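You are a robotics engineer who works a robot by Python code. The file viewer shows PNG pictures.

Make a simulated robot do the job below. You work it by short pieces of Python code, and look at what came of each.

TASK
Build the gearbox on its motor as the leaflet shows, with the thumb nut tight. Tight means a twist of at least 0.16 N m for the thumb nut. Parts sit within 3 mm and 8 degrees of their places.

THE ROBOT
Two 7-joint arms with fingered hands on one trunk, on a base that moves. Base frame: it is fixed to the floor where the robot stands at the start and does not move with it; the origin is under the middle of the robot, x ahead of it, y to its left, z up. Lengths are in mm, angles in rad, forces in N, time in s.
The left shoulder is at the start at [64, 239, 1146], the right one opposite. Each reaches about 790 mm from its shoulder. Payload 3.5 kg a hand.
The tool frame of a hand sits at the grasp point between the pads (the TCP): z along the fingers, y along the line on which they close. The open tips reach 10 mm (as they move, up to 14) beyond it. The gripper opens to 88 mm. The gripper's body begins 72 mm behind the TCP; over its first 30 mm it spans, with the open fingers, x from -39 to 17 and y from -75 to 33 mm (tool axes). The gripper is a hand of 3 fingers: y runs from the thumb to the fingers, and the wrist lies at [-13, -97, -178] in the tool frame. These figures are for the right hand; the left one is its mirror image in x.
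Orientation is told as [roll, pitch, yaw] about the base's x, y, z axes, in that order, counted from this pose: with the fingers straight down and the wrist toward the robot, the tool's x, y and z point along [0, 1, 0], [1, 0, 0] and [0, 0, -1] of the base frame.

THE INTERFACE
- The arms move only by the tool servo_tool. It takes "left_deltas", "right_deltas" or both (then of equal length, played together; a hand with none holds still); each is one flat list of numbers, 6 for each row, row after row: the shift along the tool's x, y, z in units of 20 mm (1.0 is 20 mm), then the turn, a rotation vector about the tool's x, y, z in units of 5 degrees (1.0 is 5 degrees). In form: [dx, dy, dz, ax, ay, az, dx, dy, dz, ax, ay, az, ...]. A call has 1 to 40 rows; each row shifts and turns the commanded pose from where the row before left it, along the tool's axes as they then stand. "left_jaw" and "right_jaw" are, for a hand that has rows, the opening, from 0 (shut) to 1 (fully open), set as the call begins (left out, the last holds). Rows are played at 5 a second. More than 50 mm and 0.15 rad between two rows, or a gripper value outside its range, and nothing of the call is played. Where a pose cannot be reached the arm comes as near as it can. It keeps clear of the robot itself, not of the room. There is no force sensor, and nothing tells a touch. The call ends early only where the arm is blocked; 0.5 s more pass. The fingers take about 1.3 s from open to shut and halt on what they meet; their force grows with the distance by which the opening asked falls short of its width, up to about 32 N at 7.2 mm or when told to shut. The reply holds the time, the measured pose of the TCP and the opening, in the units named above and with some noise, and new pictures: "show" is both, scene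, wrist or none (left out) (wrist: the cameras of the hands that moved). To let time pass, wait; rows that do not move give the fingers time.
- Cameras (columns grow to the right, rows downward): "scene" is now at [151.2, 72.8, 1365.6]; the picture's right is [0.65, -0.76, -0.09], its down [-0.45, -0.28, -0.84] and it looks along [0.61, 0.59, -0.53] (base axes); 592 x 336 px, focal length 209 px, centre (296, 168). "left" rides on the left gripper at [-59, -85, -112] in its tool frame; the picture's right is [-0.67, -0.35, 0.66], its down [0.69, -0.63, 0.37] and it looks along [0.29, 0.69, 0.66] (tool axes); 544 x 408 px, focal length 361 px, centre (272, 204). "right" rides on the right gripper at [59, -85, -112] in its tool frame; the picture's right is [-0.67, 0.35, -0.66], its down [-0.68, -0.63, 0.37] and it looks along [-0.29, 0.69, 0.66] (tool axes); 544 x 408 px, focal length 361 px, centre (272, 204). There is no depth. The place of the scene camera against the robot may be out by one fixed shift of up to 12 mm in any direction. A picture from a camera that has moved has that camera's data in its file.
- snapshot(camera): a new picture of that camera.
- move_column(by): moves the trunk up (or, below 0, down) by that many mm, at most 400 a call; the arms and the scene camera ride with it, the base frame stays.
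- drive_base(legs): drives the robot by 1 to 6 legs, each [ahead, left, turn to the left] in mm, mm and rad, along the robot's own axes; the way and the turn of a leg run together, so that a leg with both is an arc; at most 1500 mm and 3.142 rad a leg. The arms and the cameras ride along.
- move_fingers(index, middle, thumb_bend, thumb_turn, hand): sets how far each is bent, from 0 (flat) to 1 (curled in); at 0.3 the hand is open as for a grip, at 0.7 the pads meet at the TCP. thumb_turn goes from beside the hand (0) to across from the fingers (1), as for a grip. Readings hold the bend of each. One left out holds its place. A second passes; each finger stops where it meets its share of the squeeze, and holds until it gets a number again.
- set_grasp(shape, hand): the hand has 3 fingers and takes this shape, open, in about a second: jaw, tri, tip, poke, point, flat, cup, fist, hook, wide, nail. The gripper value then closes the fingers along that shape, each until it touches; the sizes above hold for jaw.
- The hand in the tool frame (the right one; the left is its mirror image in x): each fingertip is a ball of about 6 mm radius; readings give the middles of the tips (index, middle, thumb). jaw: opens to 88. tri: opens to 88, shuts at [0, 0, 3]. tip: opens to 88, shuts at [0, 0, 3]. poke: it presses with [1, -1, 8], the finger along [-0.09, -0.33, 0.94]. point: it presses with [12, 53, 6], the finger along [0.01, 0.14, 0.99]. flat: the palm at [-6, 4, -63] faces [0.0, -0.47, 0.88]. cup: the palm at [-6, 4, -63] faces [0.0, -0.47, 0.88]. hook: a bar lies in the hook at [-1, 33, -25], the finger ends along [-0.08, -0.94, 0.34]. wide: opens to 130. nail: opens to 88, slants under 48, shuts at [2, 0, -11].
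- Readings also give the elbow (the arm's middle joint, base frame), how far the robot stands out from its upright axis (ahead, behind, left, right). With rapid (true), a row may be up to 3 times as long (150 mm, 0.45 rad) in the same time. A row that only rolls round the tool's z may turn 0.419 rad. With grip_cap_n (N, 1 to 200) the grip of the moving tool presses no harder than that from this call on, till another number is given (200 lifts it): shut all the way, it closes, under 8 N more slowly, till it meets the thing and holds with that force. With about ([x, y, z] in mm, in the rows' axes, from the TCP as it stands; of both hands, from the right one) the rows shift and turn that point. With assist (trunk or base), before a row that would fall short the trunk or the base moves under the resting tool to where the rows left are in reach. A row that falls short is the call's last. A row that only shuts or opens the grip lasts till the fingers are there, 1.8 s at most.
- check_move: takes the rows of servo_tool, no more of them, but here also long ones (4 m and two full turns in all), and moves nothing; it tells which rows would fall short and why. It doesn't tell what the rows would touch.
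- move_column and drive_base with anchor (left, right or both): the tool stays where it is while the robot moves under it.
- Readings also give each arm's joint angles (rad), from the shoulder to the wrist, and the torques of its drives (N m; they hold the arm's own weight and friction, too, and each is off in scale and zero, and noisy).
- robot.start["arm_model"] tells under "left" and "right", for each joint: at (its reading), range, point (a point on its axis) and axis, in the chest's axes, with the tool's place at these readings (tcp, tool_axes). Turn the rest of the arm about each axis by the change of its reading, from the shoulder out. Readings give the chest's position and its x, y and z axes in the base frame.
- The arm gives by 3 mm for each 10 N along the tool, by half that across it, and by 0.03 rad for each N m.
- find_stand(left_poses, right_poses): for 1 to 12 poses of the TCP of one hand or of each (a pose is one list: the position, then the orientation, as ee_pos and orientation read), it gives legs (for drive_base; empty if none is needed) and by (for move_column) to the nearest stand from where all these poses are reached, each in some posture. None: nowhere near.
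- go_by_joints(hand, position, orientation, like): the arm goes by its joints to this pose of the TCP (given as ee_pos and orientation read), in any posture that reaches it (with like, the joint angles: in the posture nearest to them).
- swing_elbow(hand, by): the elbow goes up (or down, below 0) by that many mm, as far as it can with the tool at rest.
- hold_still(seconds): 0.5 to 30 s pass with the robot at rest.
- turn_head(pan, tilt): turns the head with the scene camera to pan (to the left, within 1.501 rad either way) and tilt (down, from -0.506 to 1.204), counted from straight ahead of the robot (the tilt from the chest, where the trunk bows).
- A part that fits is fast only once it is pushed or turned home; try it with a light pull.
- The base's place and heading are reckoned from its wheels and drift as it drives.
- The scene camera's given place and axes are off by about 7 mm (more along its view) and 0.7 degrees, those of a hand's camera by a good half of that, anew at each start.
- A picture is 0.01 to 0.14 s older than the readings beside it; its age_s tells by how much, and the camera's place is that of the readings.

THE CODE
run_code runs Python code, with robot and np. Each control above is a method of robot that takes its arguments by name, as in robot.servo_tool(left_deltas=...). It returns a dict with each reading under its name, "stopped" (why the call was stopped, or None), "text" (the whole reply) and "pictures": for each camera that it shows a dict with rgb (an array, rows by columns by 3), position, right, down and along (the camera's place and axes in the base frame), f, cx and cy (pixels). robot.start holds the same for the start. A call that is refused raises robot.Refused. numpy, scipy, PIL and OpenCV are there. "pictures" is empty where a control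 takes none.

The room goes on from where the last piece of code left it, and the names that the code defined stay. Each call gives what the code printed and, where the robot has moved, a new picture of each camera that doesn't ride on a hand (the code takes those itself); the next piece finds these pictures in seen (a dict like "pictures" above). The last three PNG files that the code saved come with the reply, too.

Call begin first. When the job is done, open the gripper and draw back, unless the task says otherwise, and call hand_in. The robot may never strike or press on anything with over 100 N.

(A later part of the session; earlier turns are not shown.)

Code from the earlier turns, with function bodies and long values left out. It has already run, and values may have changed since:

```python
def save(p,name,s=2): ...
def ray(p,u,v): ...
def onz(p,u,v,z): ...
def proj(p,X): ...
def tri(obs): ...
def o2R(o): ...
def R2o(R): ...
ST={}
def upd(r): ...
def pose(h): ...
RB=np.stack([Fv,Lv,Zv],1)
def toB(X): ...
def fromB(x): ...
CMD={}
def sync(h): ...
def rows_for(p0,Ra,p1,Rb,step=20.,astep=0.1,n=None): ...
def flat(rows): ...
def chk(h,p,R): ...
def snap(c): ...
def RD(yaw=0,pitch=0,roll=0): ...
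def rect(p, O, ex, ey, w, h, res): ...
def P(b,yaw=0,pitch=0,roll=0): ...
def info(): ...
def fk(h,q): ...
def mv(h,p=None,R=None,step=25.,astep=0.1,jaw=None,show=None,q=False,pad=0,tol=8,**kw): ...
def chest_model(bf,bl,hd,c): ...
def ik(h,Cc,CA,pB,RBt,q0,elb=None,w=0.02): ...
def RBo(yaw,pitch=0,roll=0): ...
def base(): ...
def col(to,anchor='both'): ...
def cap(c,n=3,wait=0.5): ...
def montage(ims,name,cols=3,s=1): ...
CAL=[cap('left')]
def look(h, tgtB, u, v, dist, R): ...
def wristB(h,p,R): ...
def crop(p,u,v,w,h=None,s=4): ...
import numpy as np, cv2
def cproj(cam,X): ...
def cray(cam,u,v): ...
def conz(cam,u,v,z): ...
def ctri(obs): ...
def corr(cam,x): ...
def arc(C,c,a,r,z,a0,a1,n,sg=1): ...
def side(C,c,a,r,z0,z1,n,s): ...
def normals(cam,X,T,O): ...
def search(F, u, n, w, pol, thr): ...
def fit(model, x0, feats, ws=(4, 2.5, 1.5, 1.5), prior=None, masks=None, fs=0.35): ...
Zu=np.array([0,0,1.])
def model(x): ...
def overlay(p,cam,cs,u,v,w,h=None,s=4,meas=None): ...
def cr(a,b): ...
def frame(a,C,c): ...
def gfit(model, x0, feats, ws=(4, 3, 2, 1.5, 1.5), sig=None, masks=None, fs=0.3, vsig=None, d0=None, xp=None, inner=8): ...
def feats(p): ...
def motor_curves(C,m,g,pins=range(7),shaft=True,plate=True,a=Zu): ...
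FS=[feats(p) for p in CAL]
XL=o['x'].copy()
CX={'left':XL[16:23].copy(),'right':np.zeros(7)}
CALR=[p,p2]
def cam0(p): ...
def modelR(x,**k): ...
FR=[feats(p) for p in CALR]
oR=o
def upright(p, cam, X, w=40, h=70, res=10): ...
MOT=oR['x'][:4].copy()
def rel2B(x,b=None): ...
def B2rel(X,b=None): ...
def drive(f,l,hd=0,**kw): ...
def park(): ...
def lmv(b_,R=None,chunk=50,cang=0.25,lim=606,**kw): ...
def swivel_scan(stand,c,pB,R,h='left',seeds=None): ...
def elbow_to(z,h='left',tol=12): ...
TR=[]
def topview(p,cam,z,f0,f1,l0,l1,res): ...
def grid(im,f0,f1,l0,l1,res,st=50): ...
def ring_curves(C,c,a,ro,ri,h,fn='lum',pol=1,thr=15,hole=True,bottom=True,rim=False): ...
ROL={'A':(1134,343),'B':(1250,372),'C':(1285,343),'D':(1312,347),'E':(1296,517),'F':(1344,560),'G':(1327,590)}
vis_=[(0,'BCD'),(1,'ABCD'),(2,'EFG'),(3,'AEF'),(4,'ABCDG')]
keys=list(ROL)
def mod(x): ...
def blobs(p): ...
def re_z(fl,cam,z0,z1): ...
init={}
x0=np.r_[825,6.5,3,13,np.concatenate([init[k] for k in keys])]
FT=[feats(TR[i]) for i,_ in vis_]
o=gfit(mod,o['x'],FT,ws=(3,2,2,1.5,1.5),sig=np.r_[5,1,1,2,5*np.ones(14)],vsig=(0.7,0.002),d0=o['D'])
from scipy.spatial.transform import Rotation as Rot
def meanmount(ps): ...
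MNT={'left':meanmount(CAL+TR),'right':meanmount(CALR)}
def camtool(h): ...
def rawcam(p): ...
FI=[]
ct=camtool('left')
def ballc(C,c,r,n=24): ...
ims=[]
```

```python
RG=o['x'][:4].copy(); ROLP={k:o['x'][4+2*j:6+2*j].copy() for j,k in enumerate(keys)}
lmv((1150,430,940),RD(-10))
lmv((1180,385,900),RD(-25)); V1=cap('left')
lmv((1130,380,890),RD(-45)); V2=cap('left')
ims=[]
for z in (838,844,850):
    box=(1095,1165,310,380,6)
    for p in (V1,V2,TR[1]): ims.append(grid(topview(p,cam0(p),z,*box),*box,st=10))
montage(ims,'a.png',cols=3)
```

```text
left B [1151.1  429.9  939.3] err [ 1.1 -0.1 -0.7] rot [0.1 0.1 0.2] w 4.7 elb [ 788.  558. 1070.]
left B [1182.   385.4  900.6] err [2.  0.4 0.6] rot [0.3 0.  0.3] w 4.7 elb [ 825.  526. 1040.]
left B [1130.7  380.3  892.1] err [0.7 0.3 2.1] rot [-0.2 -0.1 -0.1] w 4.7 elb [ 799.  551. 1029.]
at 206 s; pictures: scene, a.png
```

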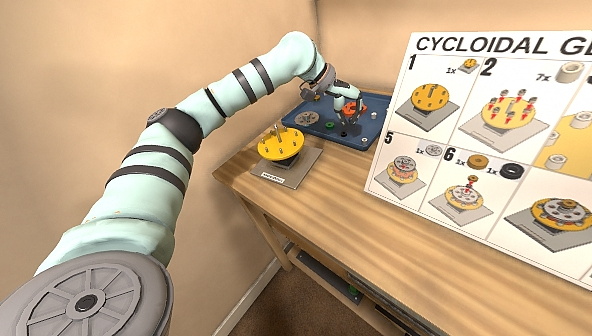

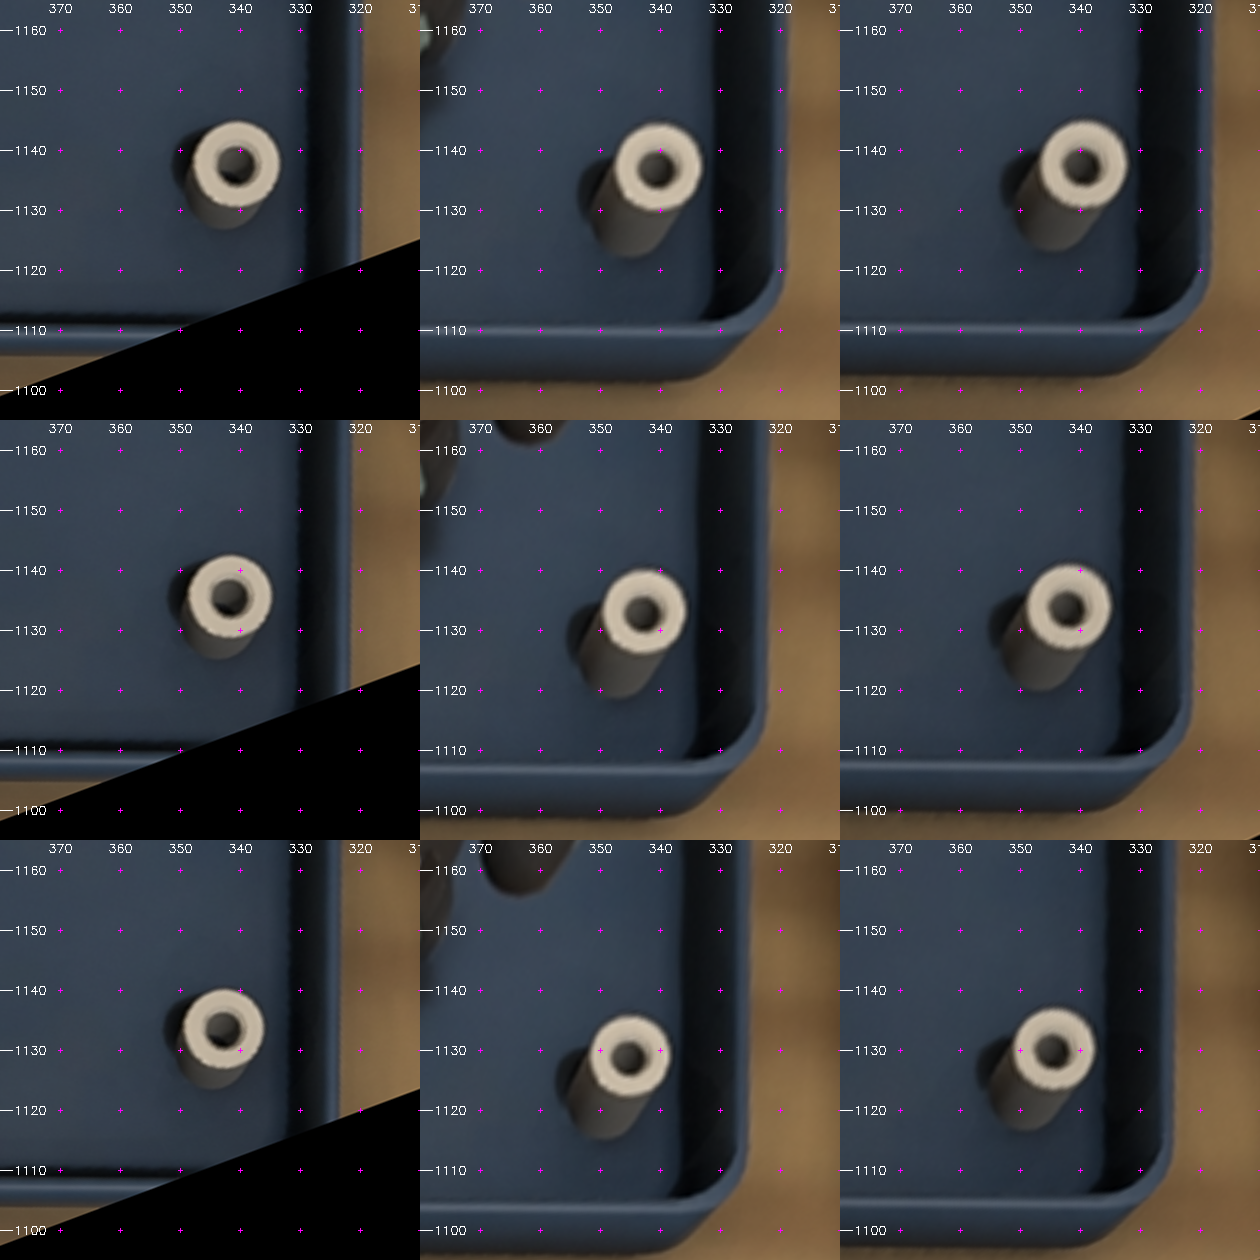

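```python
TV=[(TR[0],'BCD'),(TR[1],'ABCD'),(TR[2],'EFG'),(TR[3],'AEF'),(TR[4],'ABCDG'),(V1,'A'),(V2,'A')]
def ring_curves(C,c,a,ro,ri,h,fn='lum',pol=1,thr=15,hole=True,bottom=True,rim=False,sides=True,far=True):
    cs=[]
    if far: cs+=[(arc(C,c,a,ro,h,95,265,16),fn,pol,thr)]
    if sides: cs+=[(side(C,c,a,ro,1.5,h-1.5,7,s),fn,pol,thr) for s in(1,-1)]
    if bottom: cs+=[(arc(C,c,a,ro,0,-75,75,14),fn,pol,thr)]
    if hole: cs+=[(arc(C,c,a,ri,h,0,340,18),fn,-pol,thr)]
    if rim: cs+=[(arc(C,c,a,ro,h,-75,75,12),fn,pol,thr)]
    return cs
def modJ(x):
    out=[(cam,motor_curves(cam[0],x[:4],x[4:16])) for cam in [corr(rawcam(p),x[16:23]) for p in CAL]]
    y=x[23:]
    for p,ks in TV:
        cam=corr(rawcam(p),x[16:23]); cs=[]
        for k in ks:
            j=keys.index(k); cs+=ring_curves(cam[0],np.r_[y[4+2*j:6+2*j],y[0]-y[3]],Zu,y[1],y[2],y[3],hole=False,bottom=False,sides=False,rim=True)
        out.append((cam,cs))
    return out
x0=np.r_[XL,838,6.9,3,13,np.concatenate([init[k] for k in keys])]; x0[27:29]=[1137.5,340.3]
FJ=FS+[feats(p) for p,_ in TV]
sig=np.r_[5,5,5,2,np.ones(12),4,4,4,1.5,1.5,1.5,0.3,5,0.5,0,0,5*np.ones(14)]
xp=x0.copy(); xp[16:23]=0
oJ=gfit(modJ,x0,FJ,ws=(4,4,3,3,2,2,1.5),sig=sig,vsig=(0.5,0.001),xp=xp); print(oJ['x'],oJ['sd'],oJ['q']); print(oJ['D'].round(1))
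```

```text
[ 982.963  483.77   894.46    20.404   44.183    2.809   12.445    2.848   59.816   -0.995    3.2     42.       3.026   52.684    2.806   -6.64
    1.146    4.094    2.982    0.577    1.205    0.838   -0.063  837.038    7.13     3.      13.    1138.413  339.75  1259.839  369.92  1296.809
  339.576 1323.81   344.225 1308.333  518.427 1357.352  563.989 1338.431  596.482] [0.353 0.353 0.901 0.136 0.163 0.02  0.136 0.066 0.223 0.102 1.    1.    0.046 0.359 0.191 0.149 0.749 0.526 0.996 0.347 0.251 0.319 0.241 1.41
 0.038 0.    0.    0.639 0.533 1.01  0.505 1.161 0.602 1.264 0.627 1.17  0.667 1.388 0.865 1.328 0.943] [(204, 0.08), (229, 0.1), (226, 0.11), (197, 0.1), (244, 0.1), (218, 0.09), (211, 0.16), (220, 0.12), (215, 0.1), (227, 0.09), (219, 0.11), (84, 0.09), (112, 0.1), (84, 0.11), (84, 0.09), (140, 0.1), (28, 0.19), (28, 0.13)]
[[-0.5  0.   0.2  0.  -0.1 -0. ]
 [ 0.4 -0.5 -0.2  0.1  0.1 -0.1]
 [ 0.1  0.1 -0.2  0.1 -0.  -0. ]
 [ 0.   0.4 -0.3 -0.   0.   0. ]
 [-0.1 -0.1 -0.1  0.  -0.  -0. ]
 [-0.   0.2 -0.3 -0.   0.   0.1]
 [ 0.  -0.5  0.4 -0.   0.  -0. ]
 [ 0.2 -0.   0.8  0.1 -0.1 -0. ]
 [ 0.2  0.2 -0.1 -0.   0.1 -0. ]
 [-0.2 -0.1 -0.2 -0.  -0.   0. ]
 [ 0.1  0.4 -0.1 -0.1  0.1 -0. ]
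 [-0.2  0.4  0.3 -0.1 -0.1  0.1]
 [-0.3  0.4  0.1 -0.  -0.1  0. ]
 [ 0.2  0.5  0.1 -0.1  0.1  0. ]
 [ 0.  -0.7 -0.4  0.1 -0.   0. ]
 [ 0.3 -0.1  0.3  0.   0.1 -0. ]
 [ 0.2 -0.4 -0.3  0.1  0.  -0. ]
 [-0.5  0.2  0.  -0.  -0.1  0. ]]
at 206 s; pictures: none, as the robot has not moved
```

```python
CX['left']=oJ['x'][16:23].copy(); G=oJ['x'][4:16].copy()
ZT=837.2; RO=7.13; RH=12.5
ROLP={k:oJ['x'][27+2*j:29+2*j].copy() for j,k in enumerate(keys)}
def segd(P_,a,b):
    t=np.clip((P_-a)@(b-a)/((b-a)@(b-a)),0,1); return np.linalg.norm(P_-a-t*(b-a))
def armclear():
    Cc=toB(ST['chest position']); CA=RB.T@np.array(ST['chest axes']).T
    pts=Cc+fk('left',ST['left_joint angles'])[2]@CA.T; top=np.array([MOT[0],MOT[1],948.])
    return min(segd(top,pts[1],pts[3]),segd(top,pts[3],pts[5]))
def lmv(b_,R=None,chunk=50,cang=0.25,lim=606,**kw):
    p0,Ra=CMD['left']; p1=fromB(b_); R=Ra if R is None else R
    assert wristB('left',p1,R)[1]<615, 'wrist near wall'
    rv=Rot.from_matrix(Ra.T@R).as_rotvec(); n=int(max(1,np.ceil(np.linalg.norm(p1-p0)/chunk),np.ceil(np.linalg.norm(rv)/cang)))
    q=kw.pop('q',False)
    for i in range(1,n+1):
        r=mv('left',p0+(p1-p0)*i/n,Ra@Rot.from_rotvec(rv*i/n).as_matrix(),q=q or i<n,**kw)
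        if toB(ST['left_elbow'])[1]>lim: print('elbow',toB(ST['left_elbow'])); raise RuntimeError('elbow near wall')
        if armclear()<82: print('clear',armclear()); raise RuntimeError('arm near shaft')
        if ST['left_joint angles'][1]>1.75: print('q2',ST['left_joint angles'])
    return r
def topring(p,fl,z,ro,fn='lum',pol=1,thr=15,ws=(8,6,4,3,2,1.5),mask=None,cam=None):
    cam=cam or cam0(p)
    m=lambda x:[(cam,[(arc(cam[0],np.r_[x[:2],z],Zu,x[2],0,0,352,45),fn,pol,thr)])]
    o=gfit(m,np.r_[fl,ro],[feats(p)],ws=ws[:-2],sig=[20,20,0],masks=[mask])
    o=gfit(m,o['x'],[feats(p)],ws=ws[-2:],sig=[20,20,0.3],masks=[mask])
    u,v=cproj(cam,np.r_[o['x'][:2],z]); o['im']=overlay(p,cam,m(o['x'])[0][1],u,v,110,110,4); return o
def findroller(p,fl,rad=14):
    cam=cam0(p); box=(fl[0]-rad-8,fl[0]+rad+8,fl[1]-rad-8,fl[1]+rad+8,3)
    im=topview(p,cam,ZT,*box).astype(np.float32); im=im.min(2)
    yy,xx=np.mgrid[-27:28,-27:28]/3; rr=np.hypot(xx,yy); T=((rr<7)&(rr>3.4)).astype(np.float32)
    cc=cv2.matchTemplate(im,T,cv2.TM_CCOEFF_NORMED); i,j=np.unravel_index(cc.argmax(),cc.shape)
    g=np.array([box[1]-(i+27.5)/3,box[3]-(j+27.5)/3])
    o=topring(p,g,ZT,RO,ws=(3,2,2,1.5,1.5)); o['cc']=cc.max(); return o
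def tool_of(p,X): 
    # X (B frame) in the tool frame, via this picture's camera
    cam=cam0(p); ct=camtool(p['cam']); return ct[0]+ct[1]@((X-cam[0])@cam[1])
lmv((1160,430,1000),RD(-10)); elbow_to(1090)
drive(570,80,0)
lmv((ROLP['B'][0],ROLP['B'][1],900),RD(-20),jaw=0.3); print(armclear(),ST['left_joint angles'])
lmv((ROLP['B'][0],ROLP['B'][1]+0,868),RD(-20),step=10)
p=cap('left'); o=findroller(p,ROLP['B']); print(o['x'],o['q'],o['cc'],tool_of(p,np.r_[o['x'][:2],ZT]),armclear())
montage([p['rgb'],o['im']],'a.png',cols=2)
```

```text
left B [1159.5  429.9  998.5] err [-0.5 -0.1 -1.5] rot [ 0.1  0.  -0.1] w 4.7 elb [ 802.  543. 1089.]
base [572.536  80.396   0.006] []
left B [1259.7  370.7  900.9] err [-0.1  0.8  0.9] rot [ 0.2  0.1 -0.1] w 26.4 elb [ 905.  525. 1041.]
102.54840830786678 [1.51, 1.194, -0.958, 1.358, 1.796, -1.272, 0.517]
left B [1260.2  371.7  868.9] err [0.3 1.8 0.9] rot [ 0.2  0.1 -0.1] w 26.4 elb [ 905.  524. 1026.]
[1259.302  370.312    7.055] [(45, 0.06)] 0.88842374 [-1.48  -0.208 31.32 ] 83.72155881118475
at 215 s; pictures: scene, a.png
```

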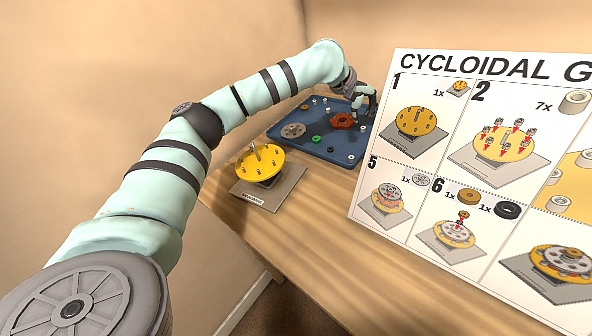

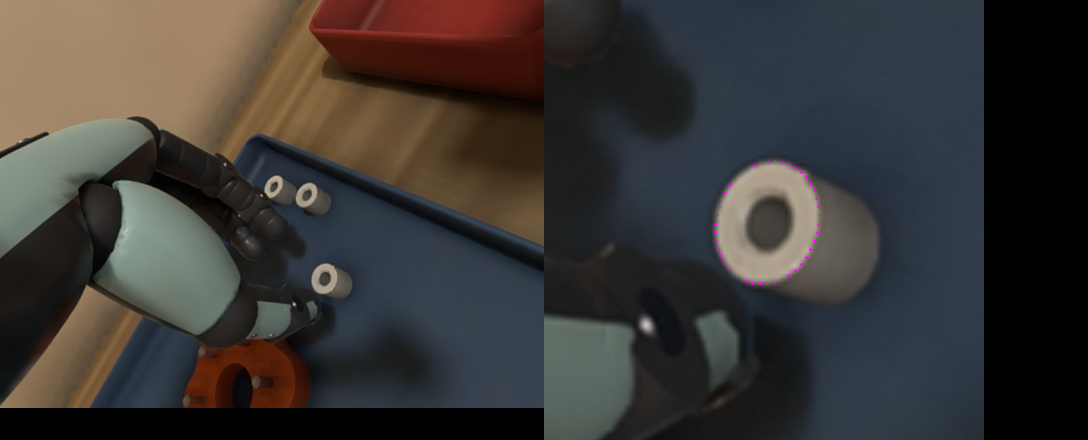

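```python
elbow_to(1085); print(armclear())
GRIP=np.array([1.8,0.45])
def tcpB(h='left'): return toB(CMD[h][0])
def nudge(dB,h='left',**kw): return mv(h,CMD[h][0]+fromB(dB),**kw)
def aim(p,X,want):
    # shift (B) that brings point X to tool xy 'want'
    t=tool_of(p,X); d=RB.T@CMD['left'][1]@np.r_[t[:2]-want,0]; d[2]=0; return d,t
lmv(np.r_[tcpB()[:2],852],step=8)
p=cap('left'); o=findroller(p,o['x'][:2],6); d,t=aim(p,np.r_[o['x'][:2],ZT],GRIP); print(o['x'],o['q'],t,d); im1=o['im']
nudge(d+[0,0,-(t[2]-10.5)],step=3)
p=cap('left'); o=findroller(p,o['x'][:2],6); d,t=aim(p,np.r_[o['x'][:2],ZT],GRIP); print(o['x'],o['q'],t,d,armclear())
montage([im1,o['im']],'a.png',cols=2)
```

```text
elbow [ 905.  522. 1088.] q [1.791, 1.257, -1.534, 1.37, 1.923, -0.904, 0.414]
129.1288220326725
left B [1260.2  369.3  852.6] err [-0.2 -2.4  0.6] rot [0. 0. 0.] w 26.4 elb [ 908.  520. 1080.]
[1259.176  369.411    7.042] [(45, 0.08)] [-0.845 -0.859 15.194] [-2.139 -2.033  0.   ]
left B [1257.6  367.5  847.7] err [-0.8 -2.2  0.4] rot [ 0.1 -0.  -0. ] w 26.4 elb [ 906.  521. 1083.]
[1260.473  369.696    7.11 ] [(43, 0.1)] [ 2.677  1.549 10.899] [1.333 0.445 0.   ] 116.09045777261008
at 219 s; pictures: scene, a.png
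```

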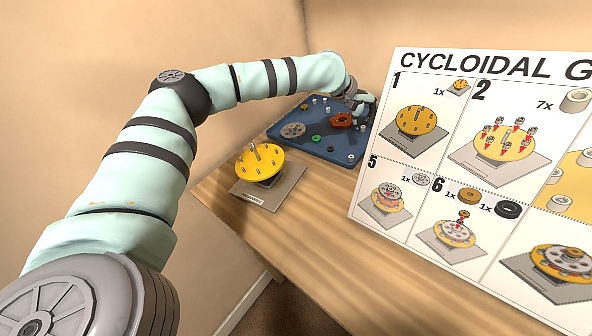

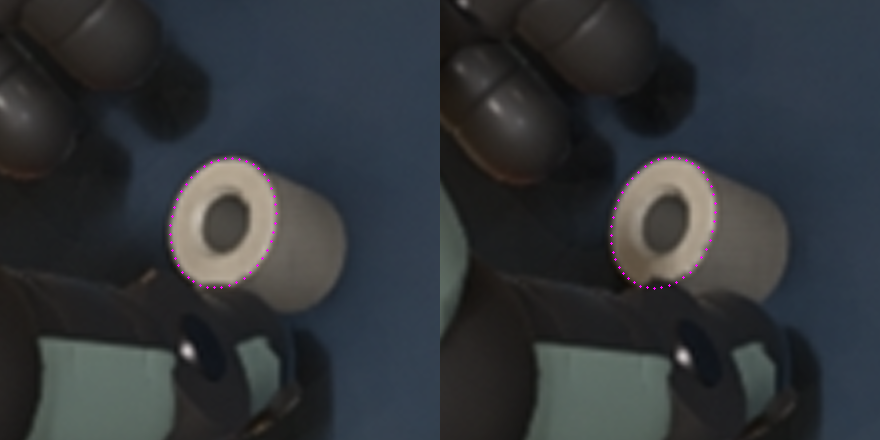

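```python
nudge(d*0.8+[0,0,-(t[2]+1.3)],step=3)
p0=cap('left')
mv('left',jaw=0.0,grip_cap_n=12,pad=2); print(ST['left_fingertips'],ST['left_bend'])
p1=cap('left')
nudge([0,0,30],step=6); p2=cap('left'); print(ST['left_fingertips'])
montage([crop(p,280,270,110,110,4) for p in (p0,p1,p2)],'a.png',cols=3)
```

```text
left B [1259.6  369.2  834.7] err [ 0.2 -0.8 -0.4] rot [0. 0. 0.] w 26.4 elb [ 907.  518. 1078.]
left B [1259.6  369.2  835. ] err [ 0.1 -0.8 -0.1] rot [0. 0. 0.] w 7.1 elb [ 907.  518. 1078.]
[[-5.5, 9.9, 3.0], [9.5, 9.6, 2.8], [-1.6, -9.6, 2.8]] [0.67, 0.68, 0.67, 1.0]
left B [1260.3  368.6  864.9] err [ 0.8 -1.4 -0.2] rot [0. 0. 0.] w 7.1 elb [ 903.  519. 1085.]
[[-5.5, 9.9, 3.0], [8.9, 7.9, 3.0], [-0.1, -9.6, 2.5]]
at 225 s; pictures: scene, a.png
```

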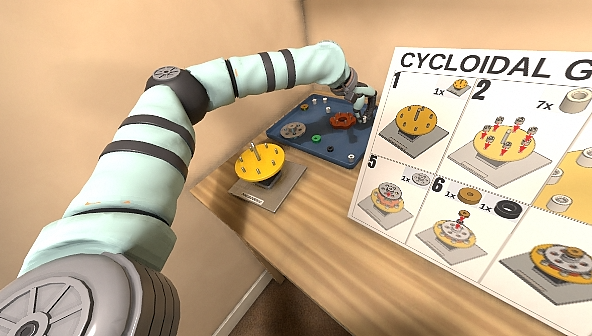

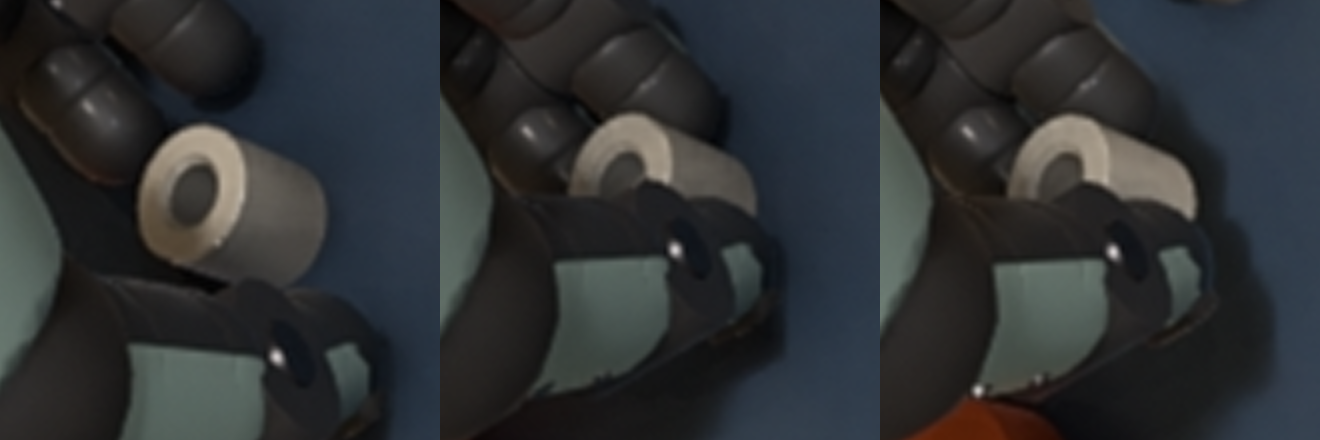

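```python
def transit():
    b=tcpB()
    if b[2]<960: lmv(np.r_[b[:2],960],step=15,q=True,chunk=100)
    hd=np.degrees(base()[2]); lmv(rel2B([630,320,1020]),RD(hd-10),q=True); elbow_to(1075,tol=25)
def handmask(p):
    # the own hand in the picture: not yellow and joined to the picture's side
    return None
def locate(p,mot=None,wide=True,pins=range(7),shaft=True,mask=None,extra=None,plate=True):
    # camera pose against the motor model (motor fixed at MOT)
    mot=MOT if mot is None else mot; c0=cam0(p); F=[feats(p)]; D=None
    if wide:
        o=gfit(lambda x:[(c0,motor_curves(c0[0],mot,G,pins=[],shaft=False))],[0.],F,ws=(18,12,8,5,3),sig=[0],vsig=(5,0.002),masks=[mask]); D=o['D']
    md=lambda x:[(c0,motor_curves(c0[0],np.r_[mot[:3],x[0]],G,pins=pins,shaft=shaft,plate=plate)+(extra(c0[0],np.r_[mot[:3],x[0]]) if extra else []))]
    o=gfit(md,[mot[3]],F,ws=(4,3,2,1.5,1.5),sig=[0.7],vsig=(5 if wide else 1.5,0.0015),d0=D,masks=[mask])
    o['cam']=corr(c0,o['D'][0]); o['cs']=md(o['x'])[0][1]
    # apparent motor centre in the odometry frame
    o['mot']=np.r_[c0[0]+c0[1]@((mot[:3]-o['cam'][0])@o['cam'][1]),o['x'][0]]
    return o
def observer(off=(0,0,0)):
    mv('right',fromB([900,220,1020]),RD(45,-15),q=True)
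    mv('right',fromB(MOT[:3]+np.array([5,-115,48])+off),RD(57,-27),step=15)
transit()
drive(460,50,15)
lmv((940,520,1000),RD(-15))
p=cap('left'); o=locate(p); print(o['mot'],o['q'],MOT)
u,v=cproj(o['cam'],MOT[:3]); montage([p['rgb'],overlay(p,o['cam'],o['cs'],u,v,200,200,3)],'a.png',cols=2); info()
```

```text
elbow [ 870.  548. 1080.] q [1.545, 1.365, -0.716, 1.557, 1.92, -1.67, 0.894]
base [458.952  49.929   0.263] []
left B [939.9 521.4 997.9] err [-0.1  1.4 -2.1] rot [-0.1  0.   0.2] w 6.8 elb [ 587.  599. 1065.]
[978.644 490.319 894.877  20.832] [(227, 0.11)] [980.057 487.188 894.558  20.95 ]
base [459.  50.] hd 15.0 chest [ 516.   66. 1034.] x [ 0.924  0.248 -0.291] trunk [-121.0, 333.0] out [633.0, 261.0, 564.0, 545.0]
  left [940.  521.4 998. ] ori [ -0.1   0.1 -14.8] elb [ 588.  600. 1066.] q [1.349, 1.482, -0.581, 1.642, 2.14, -1.567, 0.473]
  right [ 828.   -37.5 1099.5] ori [ 0.1  0.1 25.4] elb [ 780. -364. 1195.] q [2.482, 1.665, -1.075, 2.438, -1.759, 1.946, -2.534]
at 233 s; pictures: scene, a.png
```

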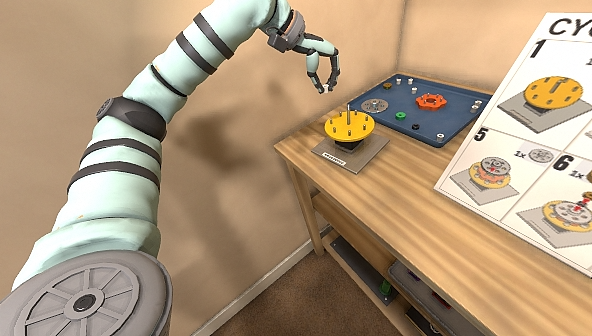

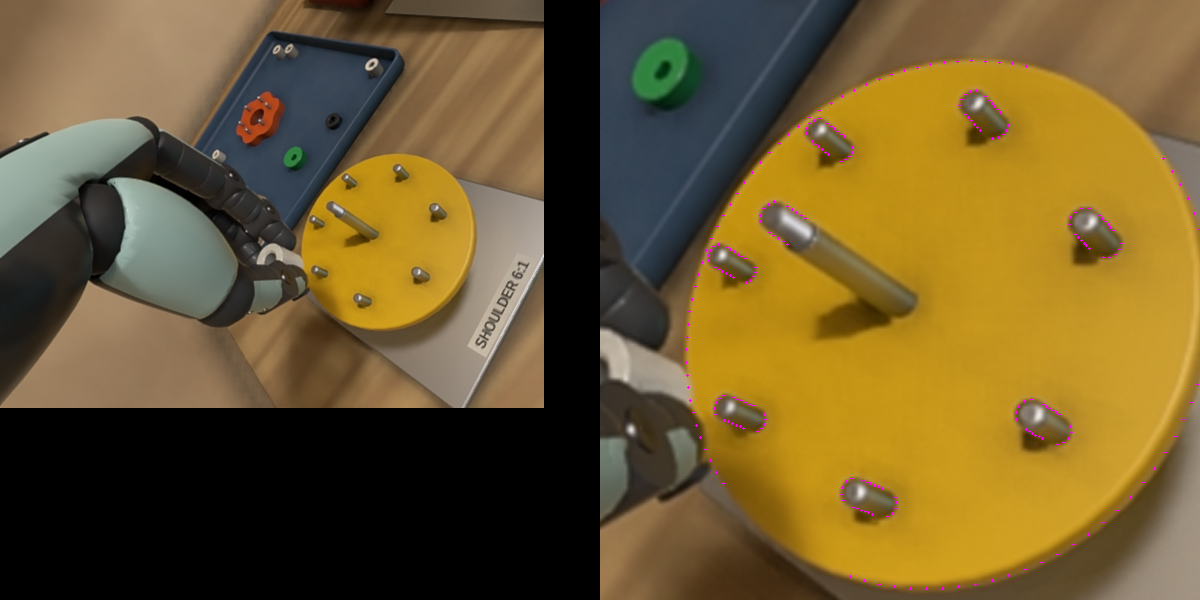

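```python
MOT=o['mot'].copy()
def pin(k,m=None):
    m=MOT if m is None else m; t=np.radians(m[3]+k*360/7); return m[:3]+G[0]*np.array([np.cos(t),np.sin(t),0])
def over(X,yaw,tool):  # TCP place that puts the tool-frame point 'tool' at X
    return np.array(X)-RBo(yaw)@np.array(tool,float)
K=4;YAW=-30; RB_T=np.array([1.8,1.5,10.5])
lmv(over(pin(K)+[0,0,70],YAW,RB_T),RD(YAW))
observer()
lmv(over(pin(K)+[0,0,22],YAW,RB_T),RD(YAW),step=8)
pl=cap('left'); pr=cap('right',wait=0)
ol=locate(pl); orr=locate(pr); print(ol['mot'],ol['q'],orr['mot'],orr['q'])
ims=[]
for p,o in((pl,ol),(pr,orr)):
    u,v=cproj(o['cam'],MOT[:3]+[-10,-10,15]); ims.append(overlay(p,o['cam'],o['cs'],u,v,200,200,3.6))
montage(ims,'a.png',cols=2)
```

```text
left B [947.7 456.  974.1] err [ 1.6 -1.5 -1.3] rot [ 0.2  0.4 -0. ] w 7.0 elb [ 614.  592. 1047.]
right B [984.3 374.3 941.2] err [ 0.6 -1.  -1.7] rot [-0.3  0.2 -0.2] w 0.0 elb [ 924.  -62. 1078.]
left B [947.8 456.1 925.5] err [ 1.7 -1.4 -1.9] rot [-0.1  0.4 -0. ] w 7.0 elb [ 604.  597. 1025.]
[978.372 489.733 894.774  20.753] [(70, 0.12)] [976.826 488.523 895.235  21.257] [(125, 0.2)]
at 244 s; pictures: scene, a.png
```

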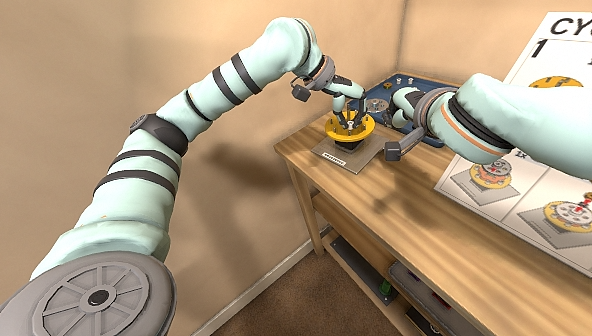

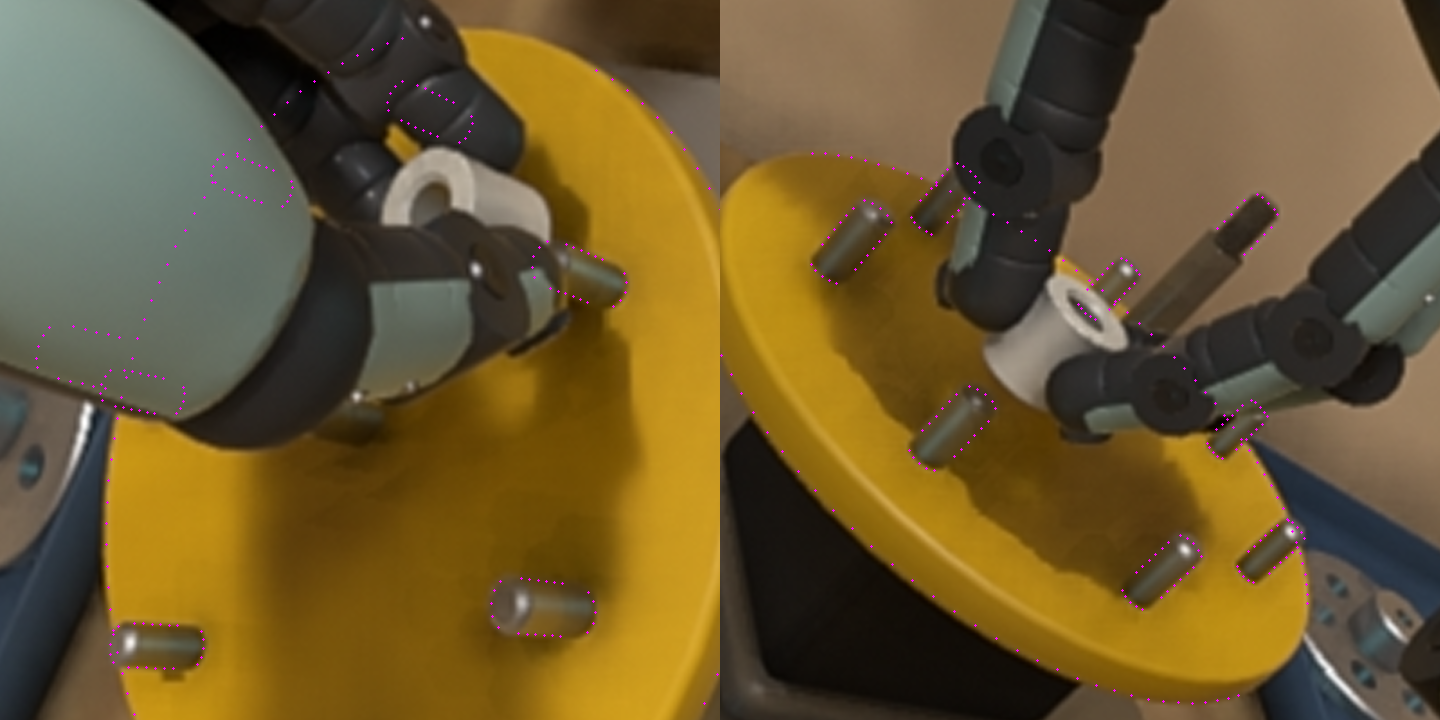

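```python
def capsmask(cam,caps):
    m=np.zeros((408,544),np.uint8)
    for a,b,r in caps:
        for t in np.linspace(0,1,12):
            X=a+(b-a)*t; d=(X-cam[0])@cam[1][:,2]; u=cproj(cam,X); cv2.circle(m,(int(round(u[0])),int(round(u[1]))),int(round(cam[2]*r/d)),1,-1)
    return m>0
def toolpose(cam):
    ct=camtool('left'); R=cam[1]@ct[1].T; return cam[0]-R@ct[0],R
def fingercaps(tp,tR,tips,which,pad=0.8):
    out=[]
    for k in which:
        t=np.array(tips[k],float); s=-1 if k==2 else 1
        pts=[t,t+[0,s*7,-11],t+[0,s*14,-30],t+[0,s*20,-55]]; rs=[6.2,7.0,8.5] if k<2 else [6.4,8.2,10]
        out+=[(tp+tR@pts[i],tp+tR@pts[i+1],rs[i]+pad) for i in range(3)]
    return out
def axis_of(x): 
    a=np.array([x[0]/100,x[1]/100,1]); return a/np.linalg.norm(a)
def roller_model(cams,ro=7.05):
    def m(x):
        a=axis_of(x[3:5]); c=x[:3]-a*x[5]/2; out=[]
        for cam in cams:
            C=cam[0]
            cs=[(arc(C,c,a,ro,x[5],95,265,16),'B',1,12),(arc(C,c,a,ro,x[5],-70,70,12),'B',1,12),(arc(C,c,a,ro-0.15,0.15,-80,80,16),'B',1,12)]
            cs+=[(side(C,c,a,ro,1,x[5]-1,9,s),'B',1,12) for s in(1,-1)]
            out.append((cam,cs))
        return out
    return m
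def measure_roller(k,x0=None,wide=False,show=True,n=2):
    pl=cap('left',n); pr=cap('right',n,wait=0); tips=ST['left_fingertips']
    ol=locate(pl,wide=wide); orr=locate(pr,wide=True); cams=[ol['cam'],orr['cam']]
    tp,tR=toolpose(cams[0]); c0=tp+tR@RC_T[0]; a0=tR@RC_T[1]
    front=[j for j in range(3) if np.linalg.norm(tp+tR@np.array(tips[j])-cams[1][0])<np.linalg.norm(c0-cams[1][0])+1]
    masks=[capsmask(cams[0],fingercaps(tp,tR,tips,[2],1.2)),capsmask(cams[1],fingercaps(tp,tR,tips,front))]
    m=roller_model(cams); x0=np.r_[c0,100*a0[:2]/a0[2],RH]
    o=gfit(m,x0,[feats(pl),feats(pr)],ws=(4,3,2,2,1.5,1.5),sig=[3,3,3,8,8,HS],masks=masks); x=o['x']; a=axis_of(x[3:5])
    bot=x[:3]-a*x[5]/2; e=bot-pin(k)
    print('bottom-pin',e.round(2),'tilt',np.degrees(a[:2]).round(1),'h',x[5].round(2),'sd',o['sd'].round(2),o['q'],ol['q'],orr['q'],'tool',((x[:3]-tp)@tR).round(2))
    ims=[]
    for p,cam,(_,cs),oo,mk,me in zip((pl,pr),cams,m(x),(ol,orr),masks,o['meas']):
        u,v=cproj(cam,(x[:3]+pin(k))/2+[0,0,3]); X=np.vstack([c[0][0] for c in cs])[me[2]]
        ims.append(overlay(p,cam,[(X,)]+oo['cs'],u,v,90,90,5))
    return dict(e=e,a=a,x=x,ims=ims,tool=((x[:3]-tp)@tR,a@tR),pl=pl,pr=pr,cams=cams)
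RC_T=(np.array([1.8,1.5,4.5]),np.array([0,0,-1.])); HS=1.0
M=measure_roller(K); RC_T=M['tool']; M=measure_roller(K)
montage(M['ims'],'a.png',cols=2)
```

```text
bottom-pin [ 1.93 -0.34 20.01] tilt [ 1.3 -1. ] h 13.72 sd [0.14 0.07 0.1  1.67 1.26 0.14] [(29, 0.17), (28, 0.23)] [(67, 0.09)] [(125, 0.19)] tool [1.78 1.85 4.13]
bottom-pin [ 2.04 -0.16 20.03] tilt [ 1.  -0.2] h 13.73 sd [0.15 0.07 0.11 1.71 1.29 0.15] [(29, 0.15), (26, 0.23)] [(67, 0.1)] [(122, 0.18)] tool [2.08 1.78 4.12]
at 245 s; pictures: scene, a.png
```

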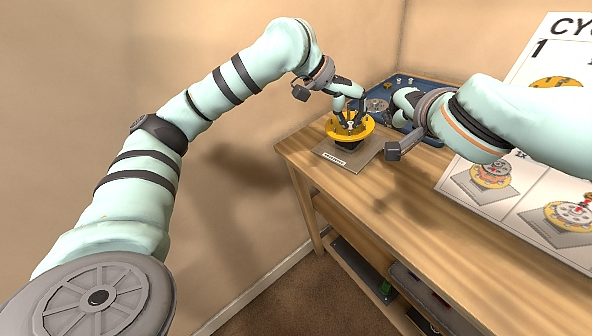

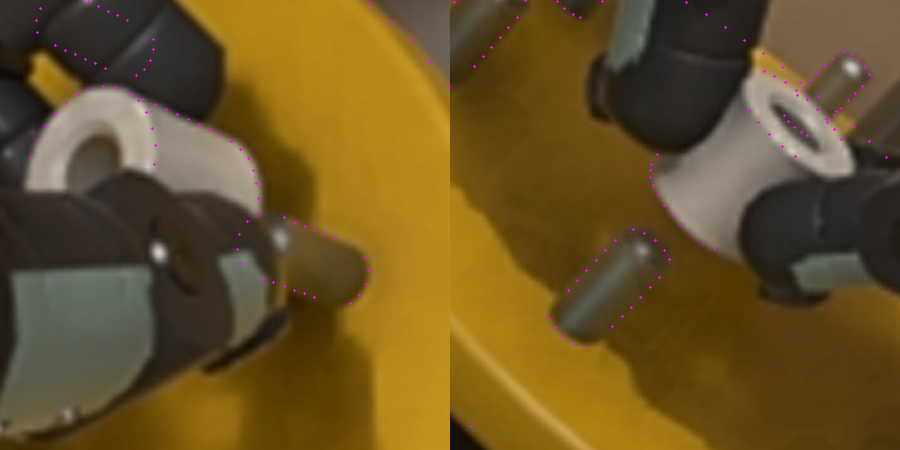

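```python
def locate(p,mot=None,wide=True,pins=range(7),shaft=True,mask=None,extra=None,plate=True):
    mot=MOT if mot is None else mot; c0=cam0(p); F=[feats(p)]; D=None
    if wide:
        o=gfit(lambda x:[(c0,motor_curves(c0[0],mot,G,pins=[],shaft=False))],[0.],F,ws=(16,10,6,3),sig=[0],vsig=(5,0.002),masks=[mask]); D=o['D']
    def md(x):
        g=G.copy(); g[[4,5,11,1,2,3]]+=x[1:7]; m=np.r_[mot[:3],x[0]]
        cs=motor_curves(c0[0],m,g,pins=pins,shaft=shaft,plate=plate); cs=[(c,f,s,18 if f=='Rc' else t) for c,f,s,t in cs]
        return [(c0,cs+(extra(c0[0],m) if extra else []))]
    o=gfit(md,np.r_[mot[3],np.zeros(6)],F,ws=(3,2,1.5,1.5),sig=[0.4,0.1,0.3,0.4,0.2,0.3,0.2],vsig=(5 if wide else 1.5,0.0015),d0=D,masks=[mask])
    o['cam']=corr(c0,o['D'][0]); o['cs']=md(o['x'])[0][1]
    o['mot']=np.r_[c0[0]+c0[1]@((mot[:3]-o['cam'][0])@o['cam'][1]),o['x'][0]]
    return o
# recalibrate the right camera with the final geometry
x0=np.r_[oR['x'][:4],G,oR['x'][16:23]]; xp=x0.copy(); xp[16:23]=0
oR=gfit(modelR,x0,FR,ws=(3,2,2,1.5),sig=np.r_[4,4,1,2,0.01,.2*np.ones(11),3,3,3,1.5,1.5,1.5,0.3],vsig=(0.5,0.001),xp=xp); print(oR['x'],oR['q']); CX['right']=oR['x'][16:23].copy()
RH=13.7; HS=0.2
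M=measure_roller(K)
nudge([-M['e'][0],-M['e'][1],16-M['e'][2]],step=3)
M=measure_roller(K); montage(M['ims'],'a.png',cols=2)
```

```text
[980.517 485.988 895.788  20.849  44.183   2.832  12.791   2.736  59.718  -0.837   3.2    42.      2.945  52.684   2.806  -7.195   0.114   0.316
  -5.629  -0.297  -0.155   1.325  -0.193] [(182, 0.12), (184, 0.09), (183, 0.11), (198, 0.13), (191, 0.08), (213, 0.11), (188, 0.08), (183, 0.12)]
bottom-pin [ 1.92 -0.15 19.92] tilt [ 1.5 -0.4] h 13.81 sd [0.13 0.07 0.1  1.61 1.23 0.11] [(29, 0.1), (28, 0.13)] [(79, 0.09)] [(170, 0.13)] tool [2.14 1.81 4.22]
left B [944.8 456.2 921.5] err [ 0.7 -1.4 -2. ] rot [-0.1  0.3 -0. ] w 6.8 elb [ 600.  596. 1025.]
bottom-pin [-0.54 -0.48 15.58] tilt [ 1.2 -0.5] h 13.78 sd [0.14 0.07 0.11 1.66 1.36 0.12] [(29, 0.13), (26, 0.14)] [(82, 0.14)] [(165, 0.1)] tool [2.23 1.97 4.35]
at 246 s; pictures: scene, a.png
```

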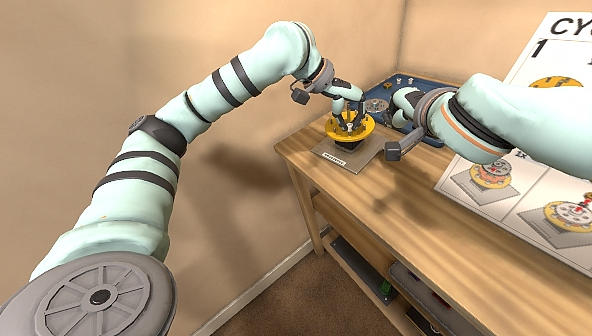

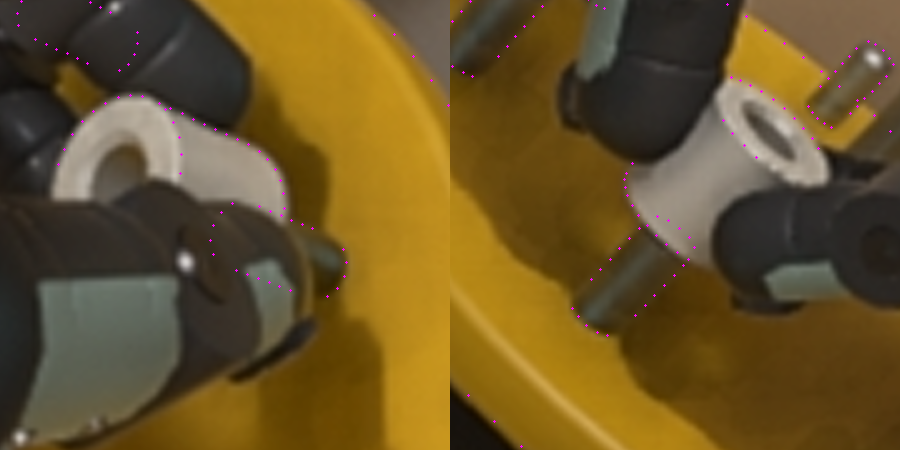

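```python
RC_T=M['tool']; ims=[]
nudge([-0.7*M['e'][0],-0.7*M['e'][1],-1],step=3,q=True); M=measure_roller(K)
nudge([-0.6*M['e'][0],-0.6*M['e'][1],-4],step=2,q=True); M=measure_roller(K); ims+=M['ims']
montage(ims,'a.png',cols=2)
```

```text
bottom-pin [-0.98  0.62 14.68] tilt [ 1.3 -0.6] h 13.81 sd [0.13 0.07 0.1  1.66 1.37 0.12] [(29, 0.16), (27, 0.16)] [(70, 0.13)] [(162, 0.11)] tool [2.22 1.94 4.35]
bottom-pin [ 0.38 -0.22 10.65] tilt [ 1.2 -0.3] h 13.83 sd [0.14 0.07 0.11 1.64 1.34 0.12] [(29, 0.17), (27, 0.16)] [(75, 0.12)] [(154, 0.1)] tool [2.3  2.03 4.44]
at 249 s; pictures: scene, a.png
```

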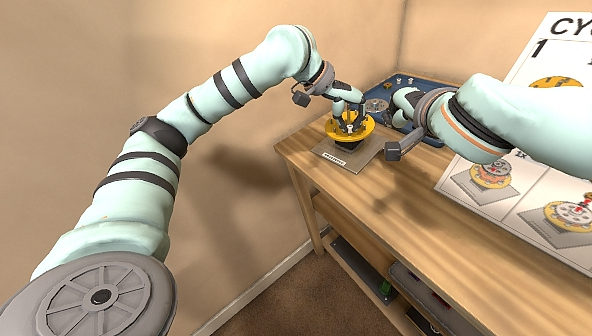

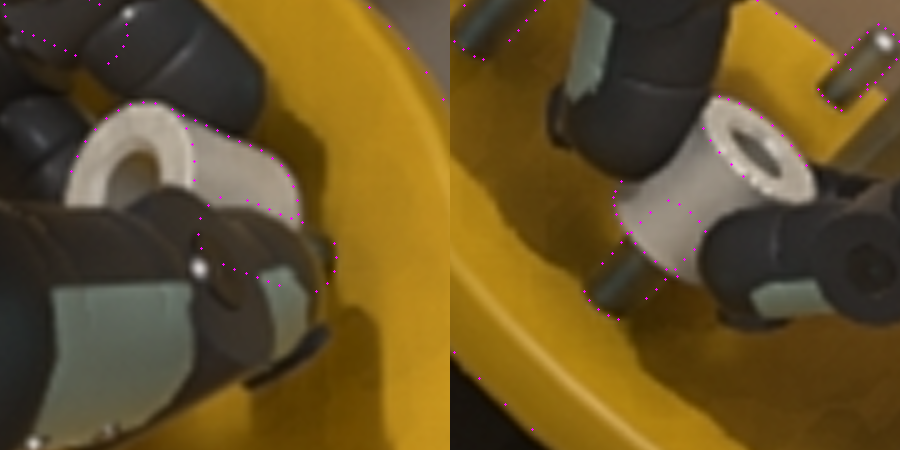

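```python
nudge([-0.3*M['e'][0],-0.3*M['e'][1],-5],step=2,q=True); M=measure_roller(K)
nudge([0,0,0.6-M['e'][2]],step=2,q=True); M=measure_roller(K); ims=M['ims']
if M['e'][2]<2:
    mv('left',jaw=0.28,pad=4); nudge([0,0,60],step=10)
    pl=cap('left'); pr=cap('right',wait=0)
    for p in(pl,pr):
        u,v=cproj(cam0(p),pin(K)+[0,0,7]); ims.append(crop(p,u,v,90,90,5))
montage(ims,'a.png',cols=4,s=0.8)
```

```text
bottom-pin [-0.11 -0.26  5.58] tilt [ 1.4 -0.4] h 13.81 sd [0.13 0.08 0.11 1.69 1.35 0.12] [(29, 0.18), (27, 0.19)] [(71, 0.11)] [(149, 0.11)] tool [2.21 1.86 4.25]
bottom-pin [0.02 0.35 0.92] tilt [ 0.4 -0.5] h 13.84 sd [0.14 0.07 0.12 1.72 1.35 0.12] [(29, 0.17), (27, 0.14)] [(71, 0.09)] [(140, 0.11)] tool [2.05 1.74 4.15]
left B [946.8 457.8 908.2] err [ 1.8  0.2 -0.3] rot [-0.1  0.4  0.1] w 24.1 elb [ 598.  598. 1020.]
left B [946.5 457.1 966.5] err [ 1.5 -0.5 -2. ] rot [-0.1  0.4 -0. ] w 25.2 elb [ 610.  591. 1046.]
at 256 s; pictures: scene, a.png
```

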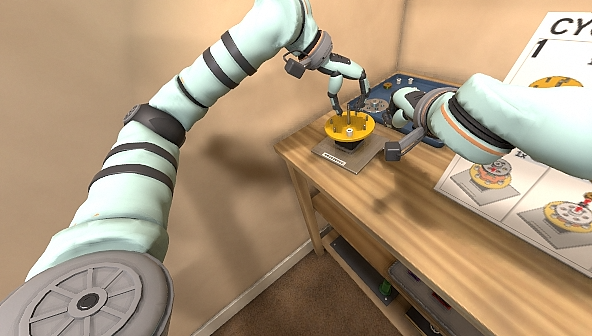

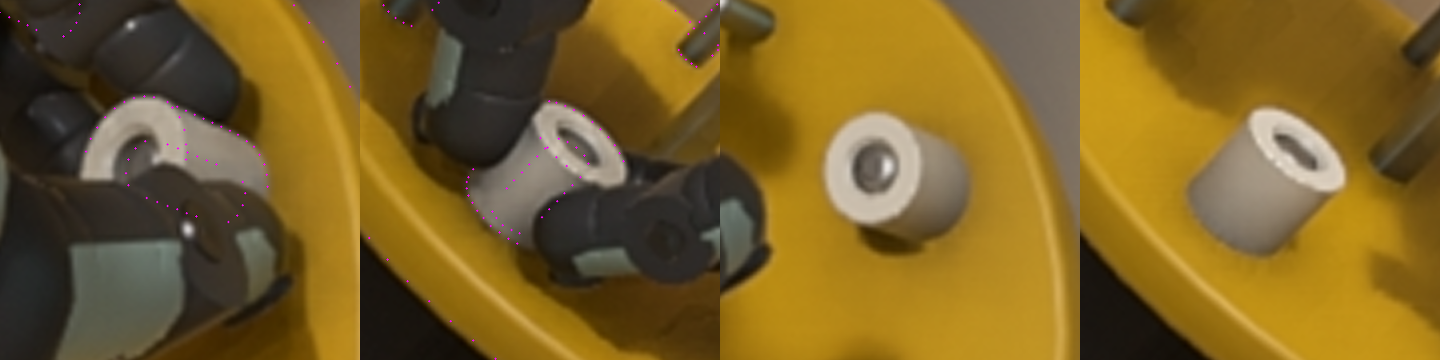

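```python
PLACED=[4]
def placed_curves(C,m):
    cs=[]
    for k in PLACED:
        c=pin(k,m); cs+=[(arc(C,c,Zu,7.05,13.8,100,260,10),'B',1,15)]+[(side(C,c,Zu,7.05,2,12,5,s),'B',1,15) for s in(1,-1)]
    return cs
_locate=locate
def locate(p,**k):
    k.setdefault('pins',[j for j in range(7) if j not in PLACED]); k.setdefault('extra',placed_curves); return _locate(p,**k)
def leave_motor():
    b=tcpB(); lmv(np.r_[b[:2],max(b[2],1000)],q=True,chunk=100); park(); transit()
def hover(fl,z,yaw,jaw=None,ez=1085):
    lmv((fl[0],fl[1],max(z,960)),RD(yaw),jaw=jaw,q=True); elbow_to(ez)
    lmv((fl[0],fl[1],z),RD(yaw),step=15); elbow_to(ez,tol=20); print('clear',round(armclear()),ST['left_joint angles'])
leave_motor()
drive(560,150,-15); info()
hover((1300,540),900,10,jaw=0.28); W1=cap('left')
lmv((1335,600,900),RD(35)); W2=cap('left')
box=(1250,1400,490,660,3.5)
montage([grid(topview(p,cam0(p),ZT,*box),*box,st=10) for p in (W1,W2)],'a.png',cols=2)
```

```text
base [556.311 146.9    -0.273] []
base [556. 147.] hd -15.6 chest [ 616.  130. 1033.] x [ 0.921 -0.259 -0.291] trunk [-121.0, 333.0] out [684.0, 264.0, 538.0, 546.0]
  left [1252.1  281.1 1019.6] ori [  0.3  -0.1 -25.9] elb [ 980.  516. 1081.] q [1.573, 1.36, -0.749, 1.546, 1.925, -1.672, 0.892]
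  right [ 827.3 -117.8 1099.7] ori [ 0.2  0.3 -5.8] elb [ 620. -374. 1194.] q [2.484, 1.662, -1.07, 2.442, -1.756, 1.957, -2.525]
elbow [ 926.  573. 1084.] q [1.37, 1.63, -0.878, 1.213, 1.801, -1.377, 0.84]
left B [1298.2  540.4  900.3] err [-1.8  0.4  0.3] rot [ 0.2 -0.  -0.1] w 25.2 elb [ 915.  580. 1071.]
clear 150 [1.222, 1.639, -0.901, 1.283, 1.73, -1.18, 0.84]
left B [1335.7  601.2  900.7] err [0.7 1.2 0.7] rot [ 0.  -0.3  0.2] w 25.2 elb [ 959.  544. 1054.]
at 279 s; pictures: scene, a.png
```

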